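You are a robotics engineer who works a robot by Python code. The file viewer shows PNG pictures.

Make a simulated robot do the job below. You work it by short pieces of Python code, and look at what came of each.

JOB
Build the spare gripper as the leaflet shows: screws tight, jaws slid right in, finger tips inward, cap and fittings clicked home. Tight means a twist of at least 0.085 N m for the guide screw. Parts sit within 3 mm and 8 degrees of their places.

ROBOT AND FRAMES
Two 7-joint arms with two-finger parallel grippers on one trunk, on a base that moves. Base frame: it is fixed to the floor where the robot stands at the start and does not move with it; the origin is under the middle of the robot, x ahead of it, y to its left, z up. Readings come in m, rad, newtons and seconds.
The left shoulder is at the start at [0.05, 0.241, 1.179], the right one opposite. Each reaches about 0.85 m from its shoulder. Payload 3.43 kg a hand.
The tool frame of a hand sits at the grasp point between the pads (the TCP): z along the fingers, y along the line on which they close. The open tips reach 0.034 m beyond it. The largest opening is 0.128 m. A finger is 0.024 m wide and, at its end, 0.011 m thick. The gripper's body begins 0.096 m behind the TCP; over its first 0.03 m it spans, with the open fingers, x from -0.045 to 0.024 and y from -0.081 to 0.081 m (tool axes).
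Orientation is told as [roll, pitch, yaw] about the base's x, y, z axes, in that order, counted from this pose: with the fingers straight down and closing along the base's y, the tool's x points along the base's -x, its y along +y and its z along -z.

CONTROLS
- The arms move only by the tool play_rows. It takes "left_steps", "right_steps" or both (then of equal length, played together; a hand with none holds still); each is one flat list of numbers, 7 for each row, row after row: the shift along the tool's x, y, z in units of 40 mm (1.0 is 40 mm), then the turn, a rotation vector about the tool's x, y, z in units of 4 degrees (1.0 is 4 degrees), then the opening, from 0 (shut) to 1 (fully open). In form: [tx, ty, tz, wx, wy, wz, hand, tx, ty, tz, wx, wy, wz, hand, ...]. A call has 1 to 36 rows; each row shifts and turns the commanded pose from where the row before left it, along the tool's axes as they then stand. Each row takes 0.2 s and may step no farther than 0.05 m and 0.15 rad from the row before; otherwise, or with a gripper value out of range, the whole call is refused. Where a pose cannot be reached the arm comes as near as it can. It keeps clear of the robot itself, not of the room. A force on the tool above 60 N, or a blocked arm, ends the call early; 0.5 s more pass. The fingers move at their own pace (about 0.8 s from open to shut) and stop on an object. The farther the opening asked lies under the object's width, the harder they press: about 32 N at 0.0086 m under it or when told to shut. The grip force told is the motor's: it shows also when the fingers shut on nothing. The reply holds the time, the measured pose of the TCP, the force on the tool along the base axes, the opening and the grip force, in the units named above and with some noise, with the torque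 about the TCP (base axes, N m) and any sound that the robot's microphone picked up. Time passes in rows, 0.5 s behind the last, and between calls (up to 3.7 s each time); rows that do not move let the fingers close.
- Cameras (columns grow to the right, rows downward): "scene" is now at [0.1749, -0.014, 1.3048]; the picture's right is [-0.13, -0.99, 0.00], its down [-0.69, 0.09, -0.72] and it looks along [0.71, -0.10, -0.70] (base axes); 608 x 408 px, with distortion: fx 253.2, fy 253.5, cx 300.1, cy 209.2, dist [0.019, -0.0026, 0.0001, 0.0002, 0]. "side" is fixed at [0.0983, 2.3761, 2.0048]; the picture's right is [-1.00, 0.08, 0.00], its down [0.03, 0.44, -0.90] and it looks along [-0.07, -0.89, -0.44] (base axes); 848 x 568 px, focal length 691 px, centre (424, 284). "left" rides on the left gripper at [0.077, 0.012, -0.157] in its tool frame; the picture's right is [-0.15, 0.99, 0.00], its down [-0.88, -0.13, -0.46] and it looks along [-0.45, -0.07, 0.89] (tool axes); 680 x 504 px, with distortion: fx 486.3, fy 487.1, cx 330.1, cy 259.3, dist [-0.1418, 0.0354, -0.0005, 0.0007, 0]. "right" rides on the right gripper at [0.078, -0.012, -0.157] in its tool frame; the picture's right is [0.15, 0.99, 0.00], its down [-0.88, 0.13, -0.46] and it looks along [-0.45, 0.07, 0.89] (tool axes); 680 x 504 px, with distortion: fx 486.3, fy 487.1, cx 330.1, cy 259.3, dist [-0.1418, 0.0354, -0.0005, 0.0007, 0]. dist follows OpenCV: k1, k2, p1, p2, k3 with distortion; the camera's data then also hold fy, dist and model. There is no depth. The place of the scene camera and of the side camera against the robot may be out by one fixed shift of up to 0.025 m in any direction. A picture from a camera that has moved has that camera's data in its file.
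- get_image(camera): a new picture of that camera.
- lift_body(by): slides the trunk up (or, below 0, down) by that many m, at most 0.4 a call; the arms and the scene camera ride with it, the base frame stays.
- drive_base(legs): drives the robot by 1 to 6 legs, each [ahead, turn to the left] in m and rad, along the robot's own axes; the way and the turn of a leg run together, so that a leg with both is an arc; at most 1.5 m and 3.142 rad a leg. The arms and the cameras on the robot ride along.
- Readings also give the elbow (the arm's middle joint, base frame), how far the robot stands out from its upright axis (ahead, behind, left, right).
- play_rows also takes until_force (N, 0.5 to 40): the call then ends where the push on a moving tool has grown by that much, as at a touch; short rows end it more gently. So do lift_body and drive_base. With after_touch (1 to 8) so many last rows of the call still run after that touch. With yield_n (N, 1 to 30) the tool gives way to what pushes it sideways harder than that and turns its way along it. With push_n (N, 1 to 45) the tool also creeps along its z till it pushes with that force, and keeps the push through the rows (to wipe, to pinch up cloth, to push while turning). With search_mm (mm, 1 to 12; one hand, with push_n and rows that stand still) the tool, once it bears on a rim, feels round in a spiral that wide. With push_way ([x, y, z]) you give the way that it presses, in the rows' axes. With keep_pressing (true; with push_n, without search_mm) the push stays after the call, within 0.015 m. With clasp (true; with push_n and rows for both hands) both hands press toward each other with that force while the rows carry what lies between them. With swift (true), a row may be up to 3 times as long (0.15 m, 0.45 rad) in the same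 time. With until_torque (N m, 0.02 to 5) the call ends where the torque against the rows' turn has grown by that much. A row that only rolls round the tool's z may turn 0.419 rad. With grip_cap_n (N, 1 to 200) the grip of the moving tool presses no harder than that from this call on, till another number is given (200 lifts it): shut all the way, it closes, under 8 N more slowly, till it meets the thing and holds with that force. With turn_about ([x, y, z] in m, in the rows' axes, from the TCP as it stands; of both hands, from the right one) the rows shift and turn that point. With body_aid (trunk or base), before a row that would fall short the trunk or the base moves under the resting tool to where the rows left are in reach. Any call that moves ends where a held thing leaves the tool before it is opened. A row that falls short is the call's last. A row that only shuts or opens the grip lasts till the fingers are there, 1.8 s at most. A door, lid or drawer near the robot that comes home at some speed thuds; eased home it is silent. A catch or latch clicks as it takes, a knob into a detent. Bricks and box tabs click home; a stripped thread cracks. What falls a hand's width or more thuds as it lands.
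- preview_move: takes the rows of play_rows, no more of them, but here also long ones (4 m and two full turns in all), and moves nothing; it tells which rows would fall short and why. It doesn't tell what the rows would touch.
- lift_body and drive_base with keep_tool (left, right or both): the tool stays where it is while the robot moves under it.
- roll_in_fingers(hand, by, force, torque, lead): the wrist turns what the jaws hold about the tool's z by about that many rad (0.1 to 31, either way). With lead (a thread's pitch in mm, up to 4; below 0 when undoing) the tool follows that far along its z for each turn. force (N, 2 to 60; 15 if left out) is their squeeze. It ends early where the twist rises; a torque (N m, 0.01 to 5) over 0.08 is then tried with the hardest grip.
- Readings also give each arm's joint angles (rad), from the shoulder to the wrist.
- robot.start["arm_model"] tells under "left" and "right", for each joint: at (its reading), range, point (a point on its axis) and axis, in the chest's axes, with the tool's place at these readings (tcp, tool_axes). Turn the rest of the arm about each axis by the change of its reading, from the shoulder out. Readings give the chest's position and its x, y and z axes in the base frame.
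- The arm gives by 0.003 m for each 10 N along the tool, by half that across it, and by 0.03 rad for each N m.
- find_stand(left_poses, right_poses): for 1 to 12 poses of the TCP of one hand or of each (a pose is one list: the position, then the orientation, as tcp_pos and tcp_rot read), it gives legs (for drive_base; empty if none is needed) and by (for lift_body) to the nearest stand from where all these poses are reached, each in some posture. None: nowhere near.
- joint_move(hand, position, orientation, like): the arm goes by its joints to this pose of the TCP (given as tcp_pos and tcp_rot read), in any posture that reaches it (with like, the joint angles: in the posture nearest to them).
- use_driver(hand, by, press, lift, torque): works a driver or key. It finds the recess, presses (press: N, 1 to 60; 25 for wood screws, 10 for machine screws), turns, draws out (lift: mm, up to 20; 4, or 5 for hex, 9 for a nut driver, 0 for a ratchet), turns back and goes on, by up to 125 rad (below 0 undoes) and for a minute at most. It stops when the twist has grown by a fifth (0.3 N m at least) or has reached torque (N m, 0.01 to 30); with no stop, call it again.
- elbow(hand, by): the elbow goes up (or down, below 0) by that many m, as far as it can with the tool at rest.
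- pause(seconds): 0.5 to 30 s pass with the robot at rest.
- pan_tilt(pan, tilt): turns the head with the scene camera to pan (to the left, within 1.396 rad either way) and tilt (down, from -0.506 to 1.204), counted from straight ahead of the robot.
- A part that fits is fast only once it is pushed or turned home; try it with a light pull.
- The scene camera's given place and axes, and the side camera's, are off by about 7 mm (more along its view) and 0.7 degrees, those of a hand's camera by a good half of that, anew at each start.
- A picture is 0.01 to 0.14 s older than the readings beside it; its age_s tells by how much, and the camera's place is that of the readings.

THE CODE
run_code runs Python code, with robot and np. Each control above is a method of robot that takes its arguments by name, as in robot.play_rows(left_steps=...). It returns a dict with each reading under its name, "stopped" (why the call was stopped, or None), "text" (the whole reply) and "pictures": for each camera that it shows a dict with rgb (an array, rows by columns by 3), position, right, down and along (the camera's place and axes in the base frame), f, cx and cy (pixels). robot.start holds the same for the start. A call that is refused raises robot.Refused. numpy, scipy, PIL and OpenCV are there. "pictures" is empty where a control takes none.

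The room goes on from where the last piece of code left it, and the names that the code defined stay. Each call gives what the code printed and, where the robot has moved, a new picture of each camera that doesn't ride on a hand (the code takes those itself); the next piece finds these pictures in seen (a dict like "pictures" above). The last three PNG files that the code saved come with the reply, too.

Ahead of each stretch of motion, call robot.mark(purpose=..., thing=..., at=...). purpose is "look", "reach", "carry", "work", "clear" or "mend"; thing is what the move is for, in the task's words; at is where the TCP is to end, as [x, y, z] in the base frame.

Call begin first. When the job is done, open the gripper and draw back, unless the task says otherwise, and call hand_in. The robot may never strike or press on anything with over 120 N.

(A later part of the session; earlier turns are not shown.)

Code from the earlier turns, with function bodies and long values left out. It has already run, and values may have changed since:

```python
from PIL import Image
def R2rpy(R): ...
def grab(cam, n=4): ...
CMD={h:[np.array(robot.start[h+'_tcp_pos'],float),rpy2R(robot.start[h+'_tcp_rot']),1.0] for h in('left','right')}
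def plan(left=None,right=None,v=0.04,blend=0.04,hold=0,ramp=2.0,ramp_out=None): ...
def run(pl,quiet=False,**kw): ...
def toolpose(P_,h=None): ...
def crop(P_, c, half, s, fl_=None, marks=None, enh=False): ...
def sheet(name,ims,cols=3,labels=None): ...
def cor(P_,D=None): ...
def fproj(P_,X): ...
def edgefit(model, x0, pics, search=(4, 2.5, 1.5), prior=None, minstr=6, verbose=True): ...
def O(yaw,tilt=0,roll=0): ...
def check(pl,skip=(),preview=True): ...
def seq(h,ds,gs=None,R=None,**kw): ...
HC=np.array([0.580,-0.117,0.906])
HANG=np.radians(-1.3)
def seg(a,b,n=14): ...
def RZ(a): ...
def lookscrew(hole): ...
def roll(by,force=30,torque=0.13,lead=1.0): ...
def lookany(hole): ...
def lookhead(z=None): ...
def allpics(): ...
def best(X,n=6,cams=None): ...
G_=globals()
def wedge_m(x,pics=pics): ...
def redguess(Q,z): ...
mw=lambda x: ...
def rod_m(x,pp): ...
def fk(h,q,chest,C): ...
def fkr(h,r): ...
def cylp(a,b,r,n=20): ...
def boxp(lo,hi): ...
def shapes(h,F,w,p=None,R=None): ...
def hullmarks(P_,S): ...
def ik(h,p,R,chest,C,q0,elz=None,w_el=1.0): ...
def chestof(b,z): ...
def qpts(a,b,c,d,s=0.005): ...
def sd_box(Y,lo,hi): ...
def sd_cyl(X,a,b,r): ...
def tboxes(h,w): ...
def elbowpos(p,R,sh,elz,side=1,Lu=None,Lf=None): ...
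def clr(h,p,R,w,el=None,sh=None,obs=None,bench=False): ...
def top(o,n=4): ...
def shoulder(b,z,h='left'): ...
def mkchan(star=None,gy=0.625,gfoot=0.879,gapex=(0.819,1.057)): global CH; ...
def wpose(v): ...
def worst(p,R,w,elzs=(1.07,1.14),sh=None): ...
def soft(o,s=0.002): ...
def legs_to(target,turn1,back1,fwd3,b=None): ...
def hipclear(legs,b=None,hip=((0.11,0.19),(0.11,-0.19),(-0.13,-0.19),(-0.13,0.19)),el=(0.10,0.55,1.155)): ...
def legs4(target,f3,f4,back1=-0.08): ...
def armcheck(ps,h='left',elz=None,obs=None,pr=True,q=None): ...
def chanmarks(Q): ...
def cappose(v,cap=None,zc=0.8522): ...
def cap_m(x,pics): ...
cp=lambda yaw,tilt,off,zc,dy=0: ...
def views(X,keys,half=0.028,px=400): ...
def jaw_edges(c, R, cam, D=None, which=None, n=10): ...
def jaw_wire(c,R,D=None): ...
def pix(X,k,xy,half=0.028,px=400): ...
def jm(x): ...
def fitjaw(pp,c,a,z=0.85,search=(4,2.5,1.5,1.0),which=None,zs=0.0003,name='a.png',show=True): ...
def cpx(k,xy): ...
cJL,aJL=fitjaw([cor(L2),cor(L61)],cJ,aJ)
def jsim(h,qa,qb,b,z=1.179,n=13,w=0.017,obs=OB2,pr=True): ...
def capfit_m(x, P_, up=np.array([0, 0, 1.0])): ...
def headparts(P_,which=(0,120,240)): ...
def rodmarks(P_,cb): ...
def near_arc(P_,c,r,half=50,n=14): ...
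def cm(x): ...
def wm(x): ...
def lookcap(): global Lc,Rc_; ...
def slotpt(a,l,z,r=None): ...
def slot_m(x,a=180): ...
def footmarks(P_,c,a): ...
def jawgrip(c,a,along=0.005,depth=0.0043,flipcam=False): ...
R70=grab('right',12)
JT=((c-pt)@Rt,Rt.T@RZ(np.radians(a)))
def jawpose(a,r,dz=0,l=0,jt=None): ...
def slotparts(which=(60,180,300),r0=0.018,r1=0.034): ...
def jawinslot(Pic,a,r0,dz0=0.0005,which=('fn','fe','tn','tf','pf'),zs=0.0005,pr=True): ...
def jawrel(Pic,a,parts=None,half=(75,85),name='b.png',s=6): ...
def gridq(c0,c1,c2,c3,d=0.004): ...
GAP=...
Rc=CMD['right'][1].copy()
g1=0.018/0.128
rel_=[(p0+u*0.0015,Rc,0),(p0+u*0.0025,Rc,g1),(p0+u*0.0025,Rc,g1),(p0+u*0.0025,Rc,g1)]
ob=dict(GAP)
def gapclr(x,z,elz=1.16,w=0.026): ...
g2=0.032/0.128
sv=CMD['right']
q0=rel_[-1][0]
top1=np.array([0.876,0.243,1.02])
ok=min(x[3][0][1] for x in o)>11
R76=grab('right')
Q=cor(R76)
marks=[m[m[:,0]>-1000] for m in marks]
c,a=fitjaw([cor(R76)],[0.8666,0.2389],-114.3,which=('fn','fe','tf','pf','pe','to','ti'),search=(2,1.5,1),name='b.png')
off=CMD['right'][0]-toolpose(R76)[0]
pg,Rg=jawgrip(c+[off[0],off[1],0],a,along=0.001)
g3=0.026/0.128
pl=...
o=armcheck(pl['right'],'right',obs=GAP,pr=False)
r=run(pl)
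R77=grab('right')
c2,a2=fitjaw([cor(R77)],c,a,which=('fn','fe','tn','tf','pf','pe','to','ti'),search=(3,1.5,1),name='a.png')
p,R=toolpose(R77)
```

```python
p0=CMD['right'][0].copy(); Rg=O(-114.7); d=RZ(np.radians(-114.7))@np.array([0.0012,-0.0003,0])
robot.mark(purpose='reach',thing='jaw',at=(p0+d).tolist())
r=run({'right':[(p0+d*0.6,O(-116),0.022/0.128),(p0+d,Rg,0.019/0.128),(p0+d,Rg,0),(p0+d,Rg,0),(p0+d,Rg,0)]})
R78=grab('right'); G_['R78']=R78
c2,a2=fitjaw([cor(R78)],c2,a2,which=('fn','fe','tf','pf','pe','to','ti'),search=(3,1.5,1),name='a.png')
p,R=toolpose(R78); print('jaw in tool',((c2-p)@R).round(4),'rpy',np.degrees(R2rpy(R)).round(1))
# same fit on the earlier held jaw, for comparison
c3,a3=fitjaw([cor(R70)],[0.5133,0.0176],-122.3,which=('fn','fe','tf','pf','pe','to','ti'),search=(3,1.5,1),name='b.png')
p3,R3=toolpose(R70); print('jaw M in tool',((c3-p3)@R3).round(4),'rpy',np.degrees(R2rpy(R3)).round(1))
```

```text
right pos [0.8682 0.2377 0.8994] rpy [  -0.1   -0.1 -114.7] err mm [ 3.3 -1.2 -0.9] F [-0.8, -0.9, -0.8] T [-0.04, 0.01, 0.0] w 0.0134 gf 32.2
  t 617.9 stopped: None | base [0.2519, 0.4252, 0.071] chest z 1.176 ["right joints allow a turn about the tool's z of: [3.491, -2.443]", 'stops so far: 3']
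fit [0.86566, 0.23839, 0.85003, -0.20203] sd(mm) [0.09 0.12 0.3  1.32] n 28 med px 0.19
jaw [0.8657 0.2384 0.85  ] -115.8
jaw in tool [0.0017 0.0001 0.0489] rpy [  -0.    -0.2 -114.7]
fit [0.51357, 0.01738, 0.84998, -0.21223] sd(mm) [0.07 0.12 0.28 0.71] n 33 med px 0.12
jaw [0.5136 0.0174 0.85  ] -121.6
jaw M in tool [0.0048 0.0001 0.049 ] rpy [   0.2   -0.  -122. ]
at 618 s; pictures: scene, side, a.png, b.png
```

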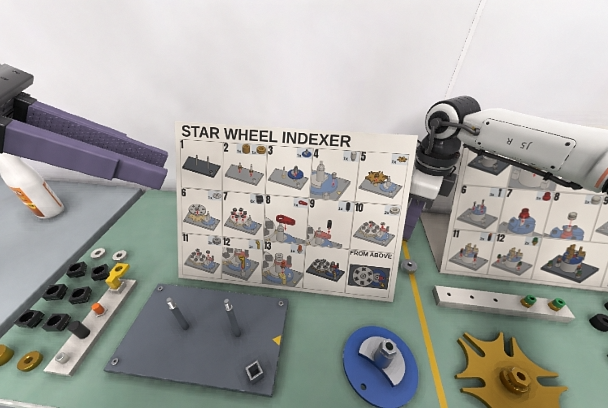

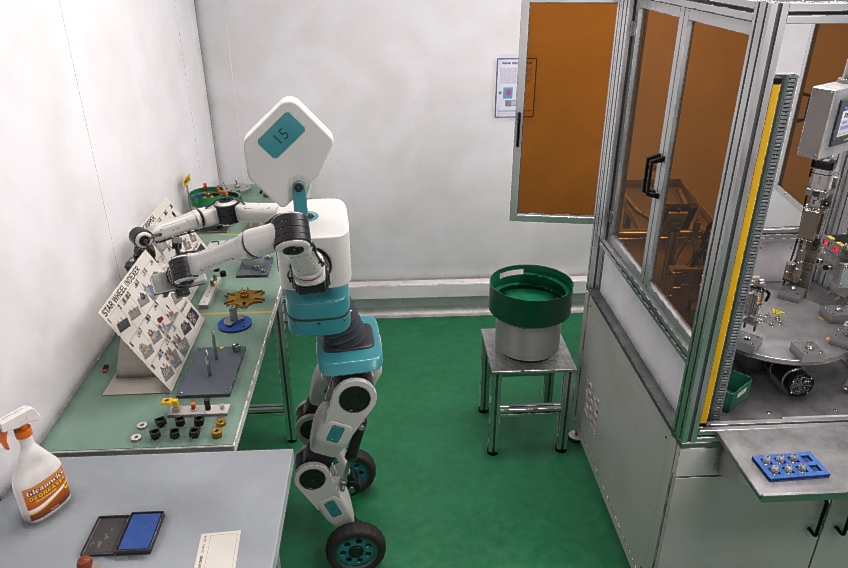

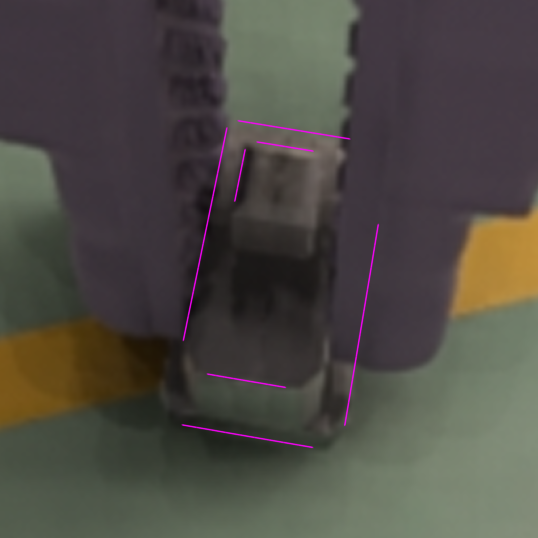

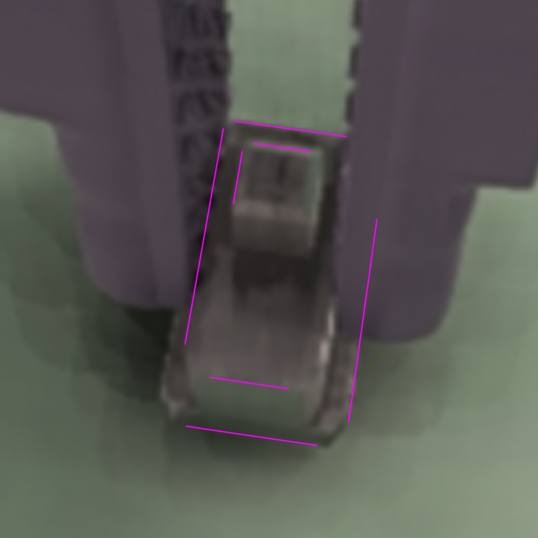

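```python
JTM=JT
JT=(np.array([0.0017,-0.0001,0.0491]),np.diag([-1.,1,-1]))
pe,Re=jawpose(300,0.056,0.0005)
p0=CMD['right'][0].copy()
pl1=plan(right=[(p0+[0.0005,0.001,0.006],O(-114),0),(np.array([0.8705,0.2415,0.916]),O(-105),0),(np.array([0.879,0.2427,0.93]),O(-97),0),(np.array([0.881,0.2435,0.948]),O(-95),0),(np.array([0.880,0.2435,0.97]),O(-94),0),(np.array([0.876,0.243,1.01]),O(-92),0)],v=0.02,blend=0.008,ramp_out=0.01)
sv=CMD['right']; CMD['right']=list(pl1['right'][-1])
pl2=plan(right=[(np.array([0.868,0.243,1.028]),O(-92),0),(np.array([0.81,0.243,1.028]),O(-92),0),(np.array([0.75,0.21,1.025]),O(-90),0),(np.array([0.655,-0.09,1.0]),O(-68),0),(np.array([0.625,-0.175,0.972]),Re,0),(pe,Re,0)],v=0.04,blend=0.04,hold=1,ramp=1.0,ramp_out=2.5)
CMD['right']=sv
pl={'right':pl1['right']+pl2['right']}
o=armcheck(pl['right'],'right',elz=1.17,obs=ob,pr=False)
prev=p0
for (p,R,g),x in zip(pl['right'],o):
    c=p+R@JT[0]; print(p.round(3),round(np.linalg.norm(p-prev)*1e3),round(np.degrees(R2rpy(R))[2]),x[3][0],'jaw r,z',round(np.linalg.norm((c-HC)[:2]),3),c[2].round(3)); prev=p
check(pl)
```

```text
[0.865 0.24  0.905] 5 -114 ('motor/spare', 10.4) jaw r,z 0.458 0.856
[0.867 0.24  0.909] 5 -111 ('body/star', 10.8) jaw r,z 0.46 0.86
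[0.869 0.241 0.913] 5 -108 ('body/star', 10.5) jaw r,z 0.462 0.864
[0.872 0.242 0.918] 5 -104 ('body/star', 11.5) jaw r,z 0.464 0.869
[0.876 0.242 0.924] 8 -100 ('body/star', 13.8) jaw r,z 0.467 0.875
[0.879 0.243 0.933] 9 -97 ('motor/spare', 15.8) jaw r,z 0.469 0.884
[0.881 0.243 0.952] 19 -95 ('cam/star', 15.6) jaw r,z 0.471 0.903
[0.88  0.243 0.971] 19 -94 ('cam/star', 15.4) jaw r,z 0.47 0.922
[0.878 0.243 0.991] 19 -93 ('motor/spare', 19.2) jaw r,z 0.469 0.942
[0.876 0.243 1.01 ] 19 -92 ('body/star', 21.6) jaw r,z 0.467 0.961
[0.867 0.243 1.025] 18 -92 ('body/star', 23.3) jaw r,z 0.462 0.976
[0.831 0.243 1.028] 36 -92 ('body/star', 25.6) jaw r,z 0.44 0.979
[0.796 0.234 1.027] 37 -91 ('body/star', 34.1) jaw r,z 0.414 0.978
[0.764 0.215 1.026] 37 -90 ('body/star', 54.1) jaw r,z 0.381 0.976
[0.743 0.187 1.023] 35 -88 ('tip+/spare', 82.4) jaw r,z 0.347 0.974
[0.732 0.152 1.02 ] 38 -86 ('tip+/spare', 90.1) jaw r,z 0.31 0.971
[0.72  0.116 1.017] 38 -83 ('tip+/spare', 97.4) jaw r,z 0.273 0.968
[0.709 0.08  1.014] 38 -80 ('tip+/spare', 105.6) jaw r,z 0.236 0.965
[0.697 0.044 1.011] 38 -78 ('tip+/spare', 116.0) jaw r,z 0.2 0.962
[0.686 0.008 1.008] 38 -75 ('fin+/spare', 139.9) jaw r,z 0.165 0.959
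[ 0.675 -0.028  1.005] 38 -73 ('tip-/rod', 111.0) jaw r,z 0.131 0.956
[ 0.663 -0.064  1.002] 38 -70 ('tip-/rod', 82.5) jaw r,z 0.099 0.953
[ 0.652 -0.099  0.996] 38 -67 ('tip-/rod', 57.6) jaw r,z 0.074 0.947
[ 0.64  -0.133  0.986] 38 -65 ('tip-/rod', 39.5) jaw r,z 0.061 0.937
[ 0.628 -0.167  0.975] 38 -62 ('tip-/rod', 49.0) jaw r,z 0.067 0.926
[ 0.614 -0.17   0.965] 17 -61 ('tip-/rod', 45.0) jaw r,z 0.061 0.916
[ 0.608 -0.168  0.962] 8 -61 ('tip+/rod', 39.8) jaw r,z 0.056 0.913
[ 0.608 -0.168  0.962] 0 -61 ('tip+/rod', 39.8) jaw r,z 0.056 0.913
right 28 rows; min clearance [(0.0, 'star', 3, 0), (0.0, 'star', 3, 1), (0.0, 'star', 3, 2)]
every row is in reach
at 618 s; pictures: scene, side
```

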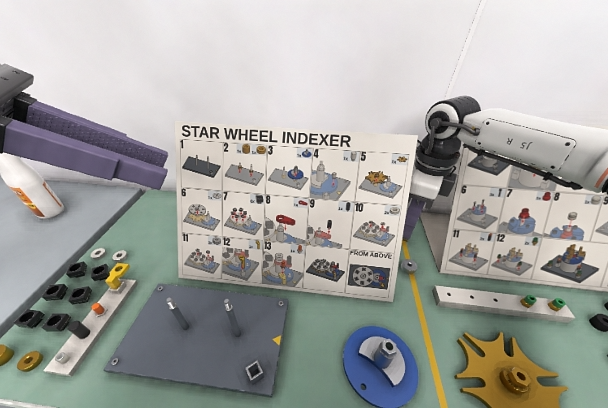

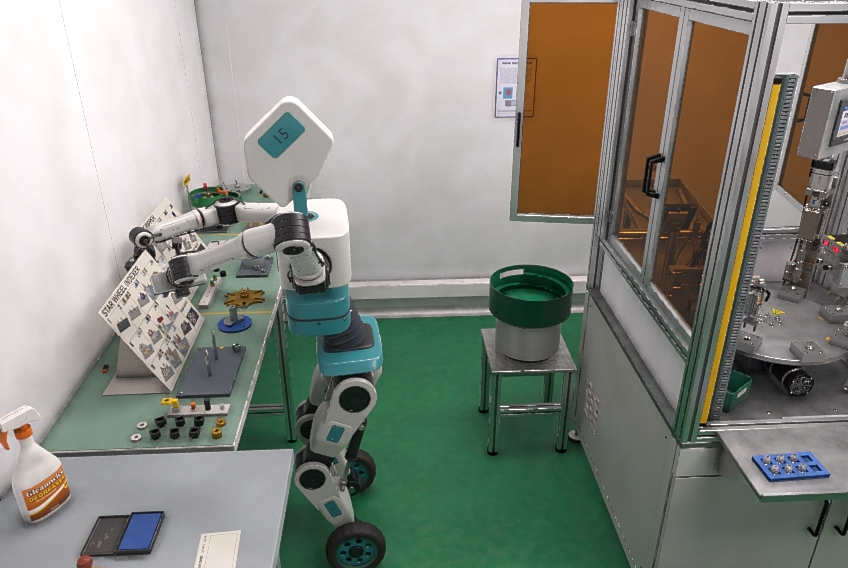

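```python
robot.mark(purpose='carry',thing='jaw',at=pe.tolist())
r=run(pl)
print(r['right_joint angles'],r['right_elbow'])
R79=grab('right'); G_['R79']=R79
Image.fromarray(crop(R79,(340,252),(340,252),2)[0]).save('a.png')
A,loc=jawrel(R79,300,half=(85,95),s=5.4)
```

```text
right pos [ 0.6071 -0.1687  0.9612] rpy [  0.    0.1 -61.5] err mm [-0.7 -1.1 -0.6] F [0.0, 0.2, -0.4] T [0.03, 0.01, 0.0] w 0.0134 gf 32.1
  t 623.9 stopped: None | base [0.252, 0.4252, 0.071] chest z 1.1787 ["right joints allow a turn about the tool's z of: [5.061, -0.698]", 'stops so far: 3']
[1.681, 1.745, -1.599, 1.58, -1.587, 1.653, -2.159] [0.3117, -0.1224, 1.1744]
fit [-0.00019, -0.0001, -0.00054, 0.00064] sd(mm) [0.08 0.13 0.34 0.17] n 81 med px 0.22
r,l,dz mm [56.67 -1.81  0.45] rpy [  0.02   0.16 -61.7 ]
at 624 s; pictures: scene, side, a.png, b.png
```

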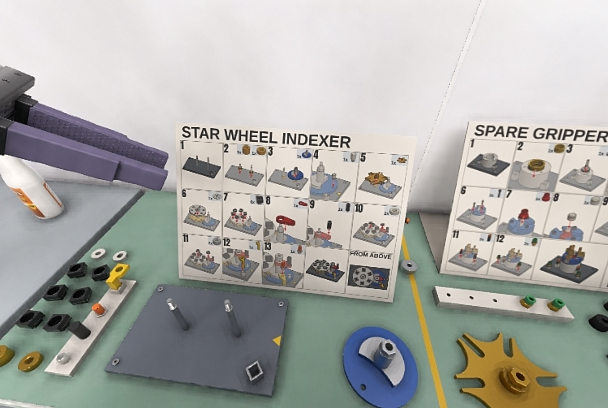

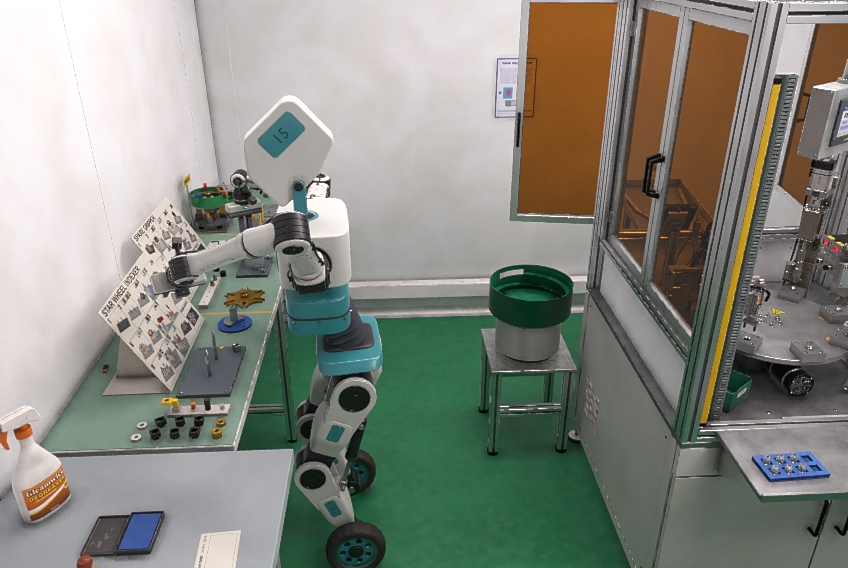

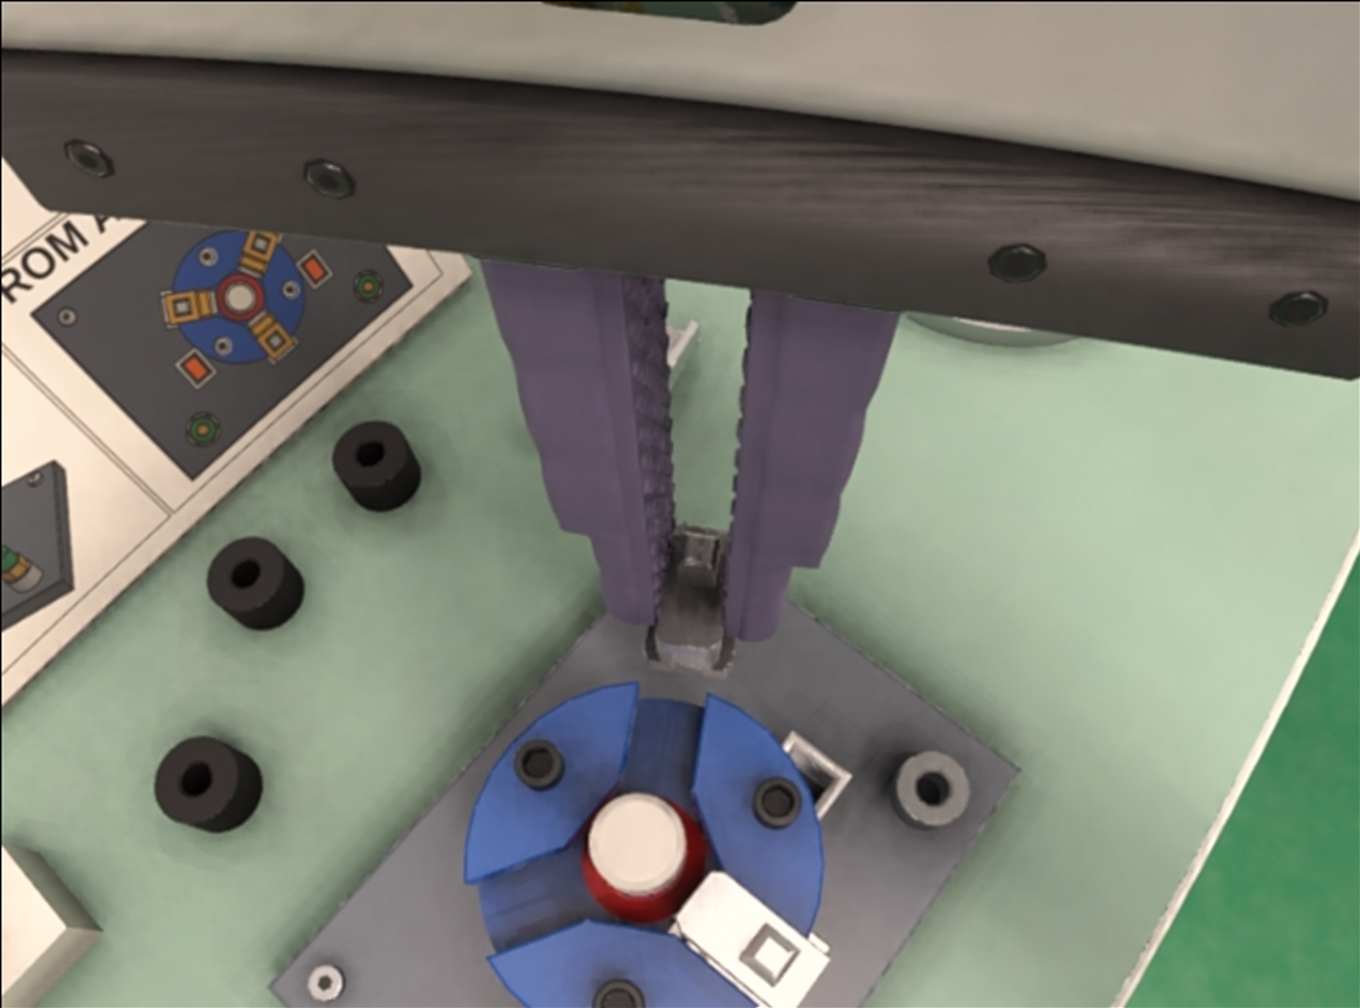

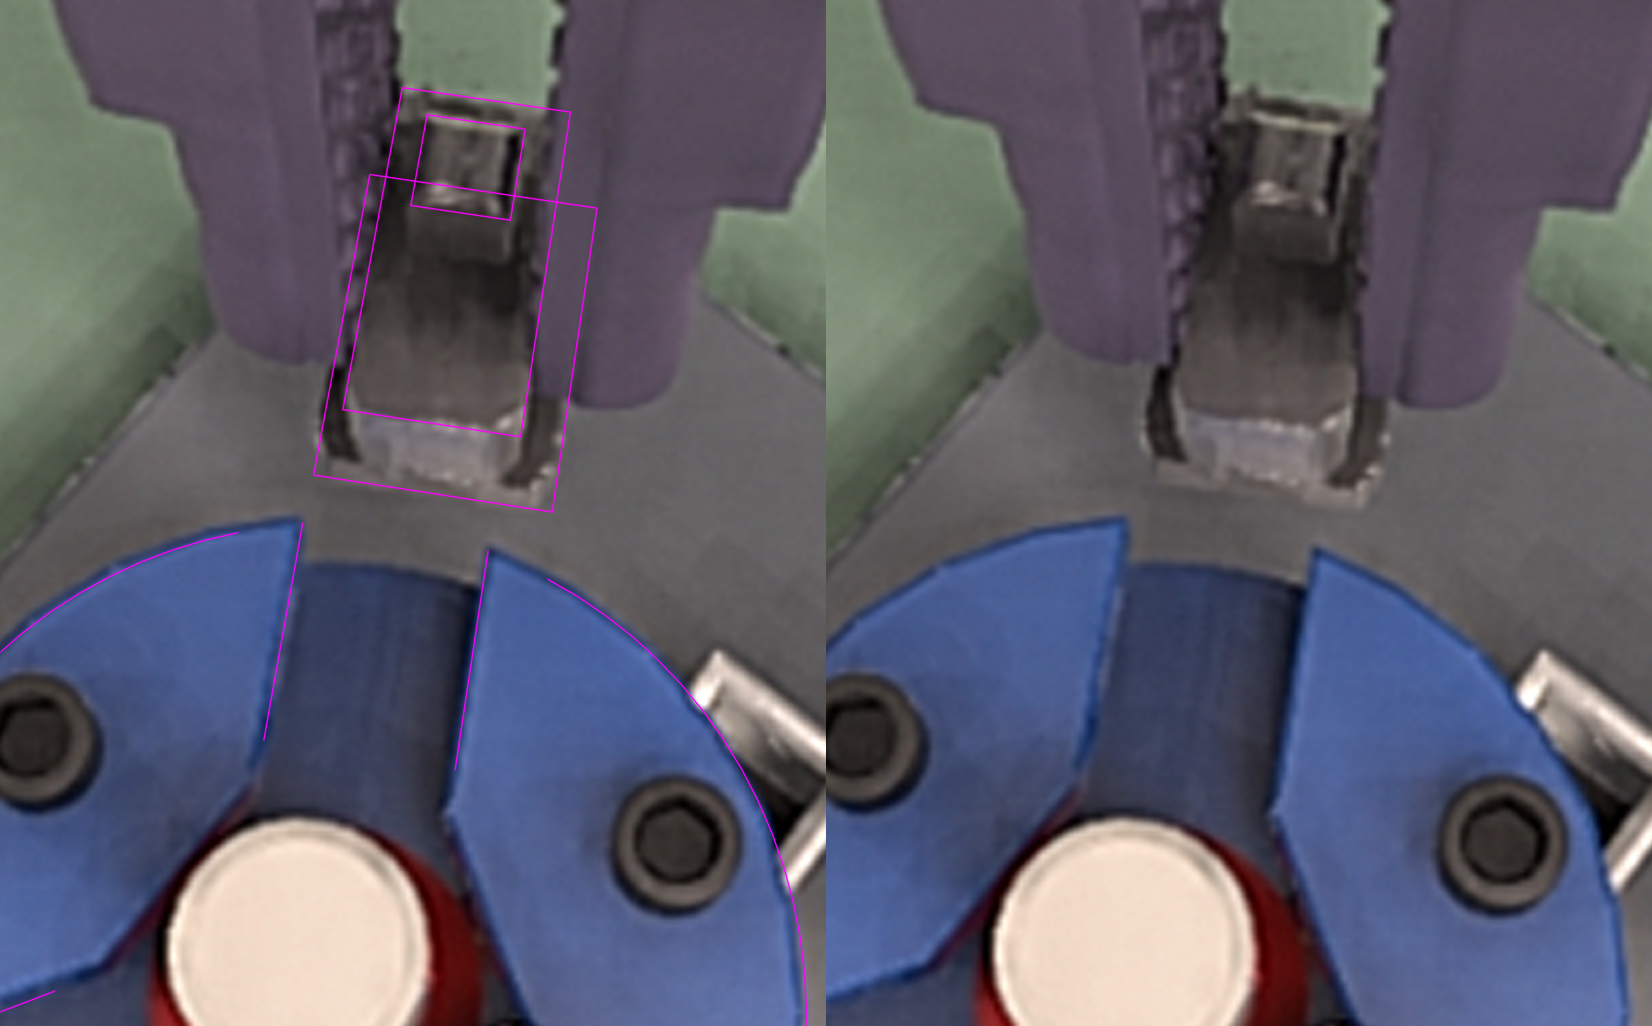

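```python
def slidein(a,r0,l,dz,dyaw=0):
    u=RZ(HANG+np.radians(a))@np.array([1.,0,0]); lat=RZ(HANG+np.radians(a))@np.array([0,1.,0])
    p0=CMD['right'][0].copy(); cor0=-lat*l+np.array([0,0,dz]); T=r0-0.0256
    ss=[0.001,0.0025]+list(np.arange(0.0045,r0-0.0405,0.002))
    ss+=list(np.linspace(ss[-1],T-0.002,5)[1:])+[T-0.0005,T+0.0008,T+0.0018,T+0.0026,T+0.0026,T+0.0026]
    ds=[cor0*(0.7 if i==0 else 1)-u*s for i,s in enumerate(ss)]
    robot.mark(purpose='work',thing='jaw',at=(p0+cor0-u*T).tolist())
    Rn=RZ(np.radians(dyaw))@CMD['right'][1]
    r=seq('right',ds,R=Rn,until_force=6)
    CMD['right'][1]=Rn
    return r,u,lat
r,u,lat=slidein(300,0.0567,-0.00165,0.0,0.2)
R80=grab('right'); G_['R80']=R80
A,loc=jawrel(R80,300)
```

```text
right pos [ 0.5941 -0.1395  0.9613] rpy [  0.2  -0.3 -61.5] err mm [ 1.  -2.3 -0.5] F [2.2, -3.5, 0.2] T [-0.15, -0.09, -0.04] w 0.0134 gf 32.0
  t 627.7 stopped: None | base [0.252, 0.4252, 0.071] chest z 1.1787 ["right joints allow a turn about the tool's z of: [5.061, -0.873]", 'stops so far: 3']
fit [-0.00012, 0.00022, -0.00093, -0.00023] sd(mm) [0.07 0.07 0.23 0.13] n 78 med px 0.18
r,l,dz mm [25.39  0.44  0.83] rpy [  0.19  -0.34 -61.32]
at 628 s; pictures: scene, side, b.png
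```

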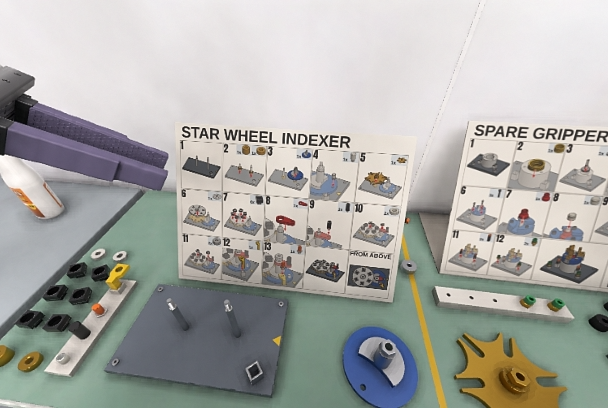

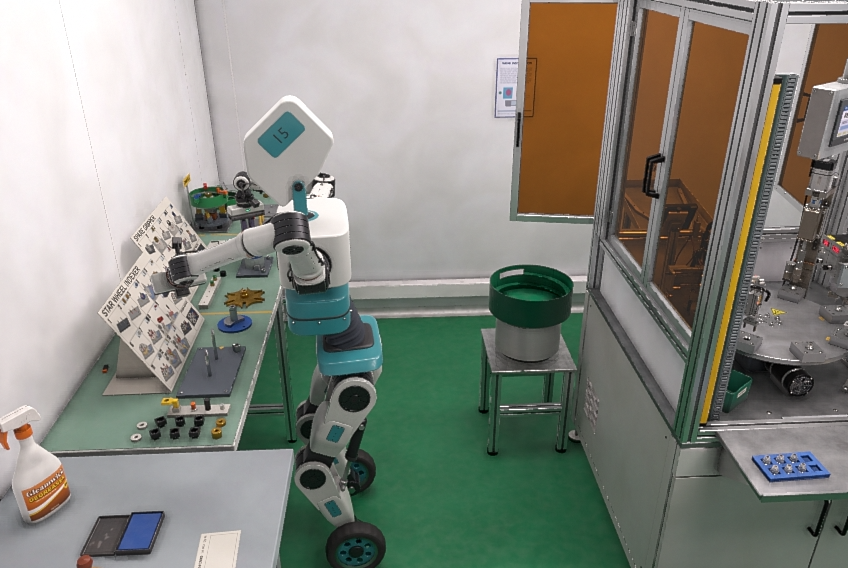

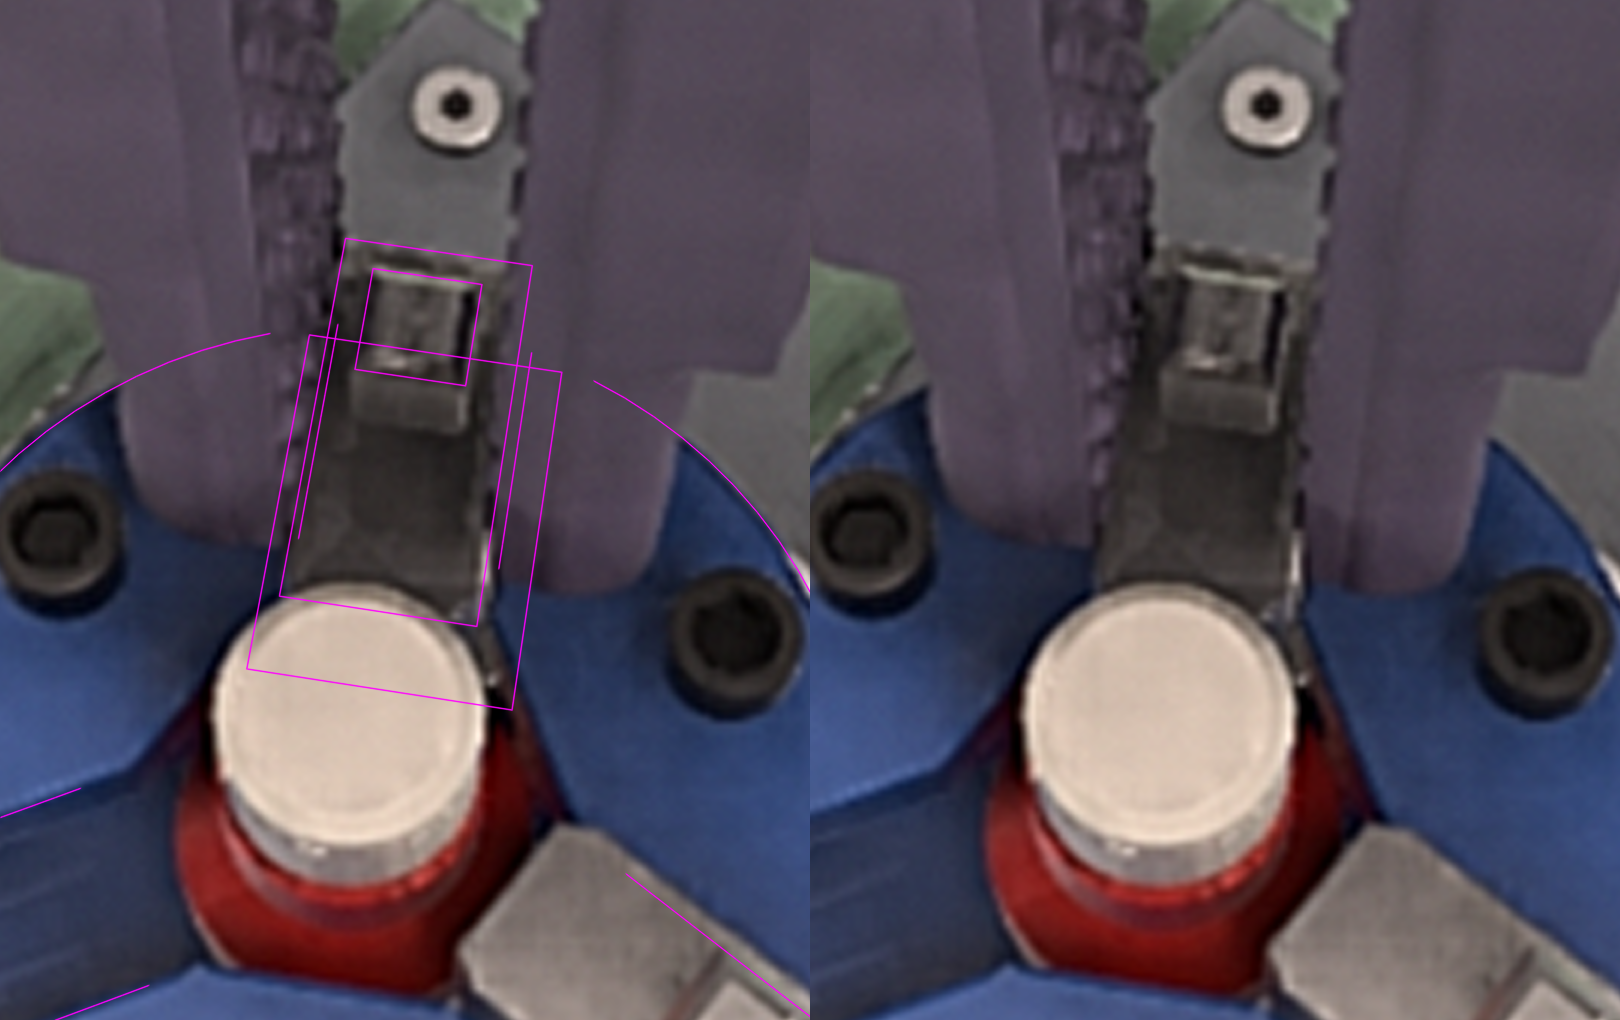

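```python
X=np.array([0.9285,0.2295,0.854])
ks=['R75','R76','R77','R78']+[k for _,k in best(X,12) if k[0]=='L'][:4]
sheet('a.png',views(X,ks,half=0.03),4,ks)
X1=np.array([0.924,0.576,0.854]); b=best(X1,12); print(b)
sheet('b.png',views(X1,[k for _,k in b],half=0.03),4,[k for _,k in b])
```

```text
[(0.78, 'L15'), (0.85, 'L60'), (2.0, 'L0'), (2.67, 'S15'), (2.67, 'S60'), (2.67, 'S61'), (2.67, 'S62'), (2.68, 'S14'), (3.31, 'D0'), (3.31, 'D14'), (3.31, 'D15'), (3.31, 'D20')]
at 628 s; pictures: a.png, b.png
```

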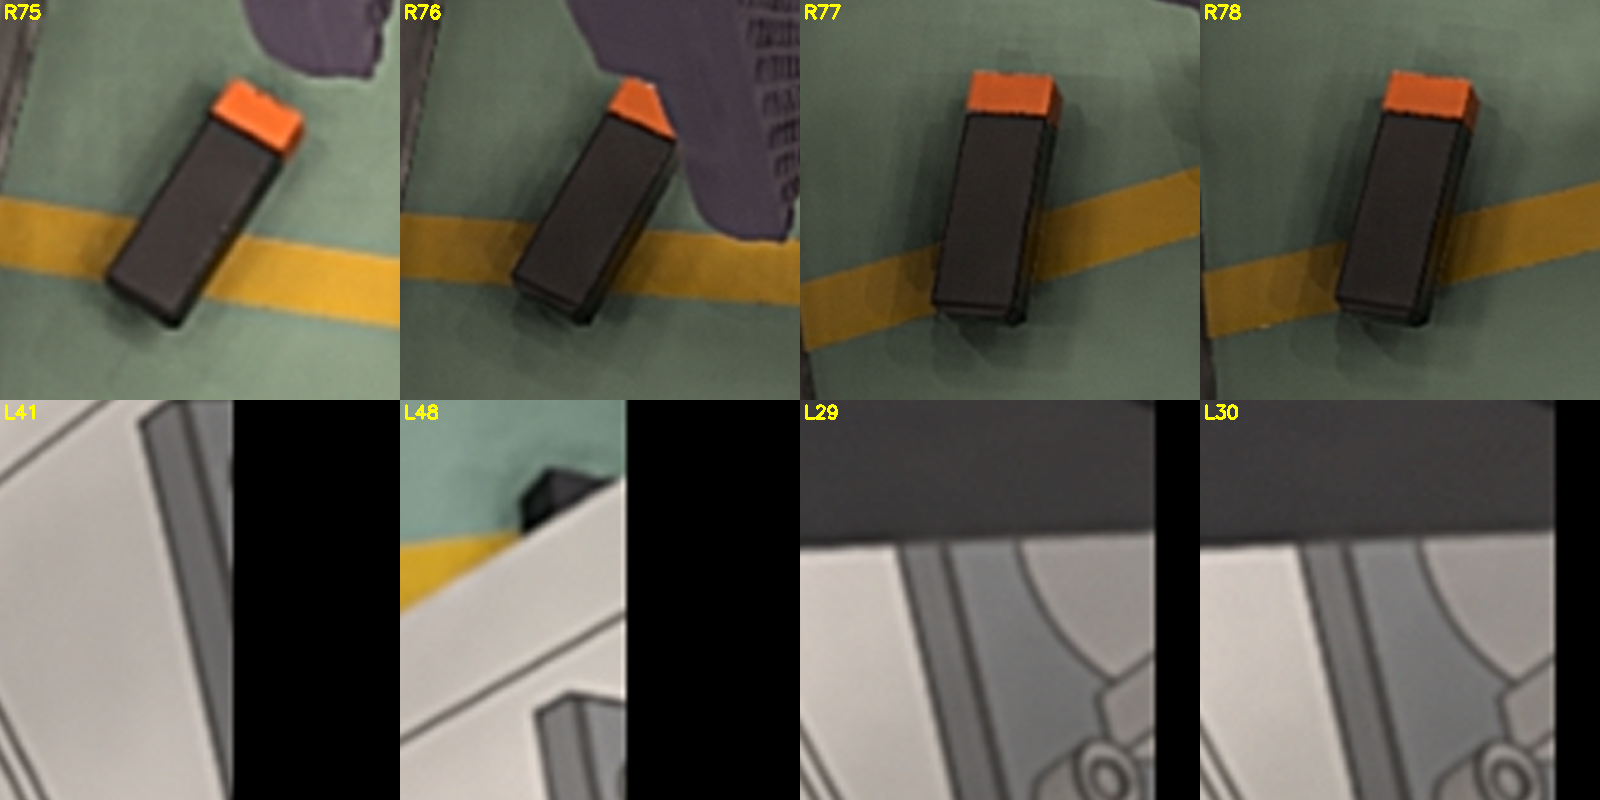

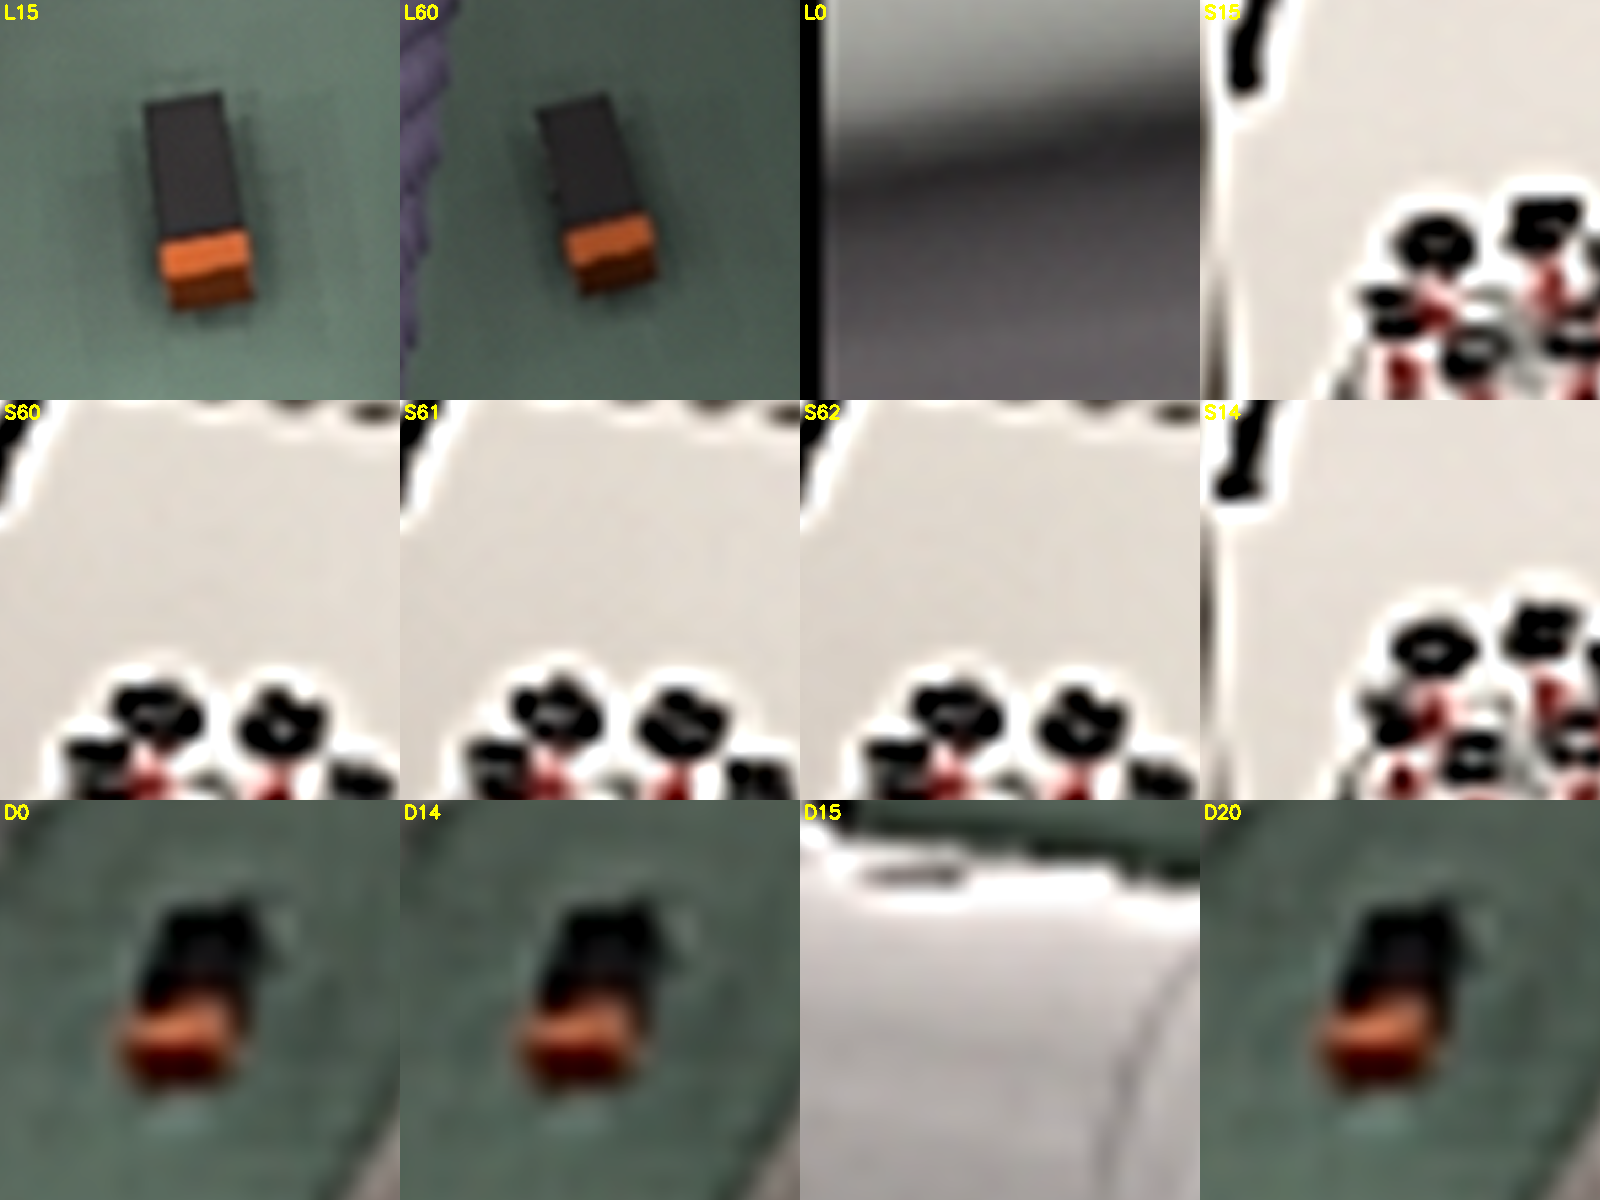

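```python
def sens_edges(c,R,cam,D,n=10):
    # c: middle of the body; R columns: toward the orange end, across the width, across the thickness
    L,W,H,Lo=D; v=(cam-c)@R; hs=np.array([L/2,W/2,H/2]); vis={}
    for ax in range(3):
        for s in(-1,1): vis[ax,s]=s*v[ax]>hs[ax]
    out=[]
    for ax in range(3):
        a1,a2=[k for k in range(3) if k!=ax]
        for s1 in(-1,1):
            for s2 in(-1,1):
                if vis[a1,s1]!=vis[a2,s2]:
                    a=np.zeros(3); a[a1]=s1*hs[a1]; a[a2]=s2*hs[a2]; b=a.copy(); a[ax]=-hs[ax]+0.0015; b[ax]=hs[ax]-0.0015
                    out.append(c+seg(a,b,n if ax==0 else 5)@R.T)
    s=np.sign(v[2]); out.append(c+seg((L/2-Lo,-W/2+0.001,s*H/2),(L/2-Lo,W/2-0.001,s*H/2),6)@R.T)
    return out
pp=[cor(G_[k]) for k in('R75','R77','R78','L15','L60')]
x0=[0.0375,0.012,0.0078,0.007]
for P_ in pp[:3]: x0+=[0.9285,0.2295,np.radians(-110)/10]
for P_ in pp[3:]: x0+=[0.924,0.576,np.radians(98)/10]
def m(x):
    out=[]
    for i,P_ in enumerate(pp):
        c=np.array([x[4+3*i],x[5+3*i],0.85+x[2]/2]); out+=[(e,[i]) for e in sens_edges(c,RZ(x[6+3*i]*10),P_['position'],x[:4])]
    return out
x=edgefit(m,x0,pp,search=(4,2.5,1.5,1),prior=[0.003,0.002,0.002,0.002]+[0.01]*15,minstr=5)
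print('dims',x[:4].round(4)); 
for i in range(5): print(x[4+3*i:6+3*i].round(4),np.degrees(x[6+3*i]*10).round(1))
ims=[]
for i,P_ in enumerate(pp):
    c=np.array([x[4+3*i],x[5+3*i],0.854]); hf=0.028*P_['f']/np.linalg.norm(P_['position']-c)
    ims.append(crop(P_,fproj(P_,c)[0],hf,250/hf,marks=[fproj(P_,e[0]) for e in m(x) if e[1]==[i]])[0][:498,:498])
sheet('a.png',ims,3); XS=x.copy()
```

```text
fit [0.03497, 0.01178, 0.00808, 0.00588, 0.92771, 0.22989, -0.19656, 0.92868, 0.22894, -0.19701, 0.92723, 0.22946, -0.19654, 0.92443, 0.57566, 0.17383, 0.9247, 0.57406, 0.17328] sd(mm) [0.13 0.08 0.18 0.08 0.08 0.1  0.8  0.06 0.1  0.5  0.06 0.09 0.48 0.09 0.19 0.53 0.1  0.21 0.64] n 219 med px 0.13
dims [0.035  0.0118 0.0081 0.0059]
[0.9277 0.2299] -112.6
[0.9287 0.2289] -112.9
[0.9272 0.2295] -112.6
[0.9244 0.5757] 99.6
[0.9247 0.5741] 99.3
at 628 s; pictures: a.png
```

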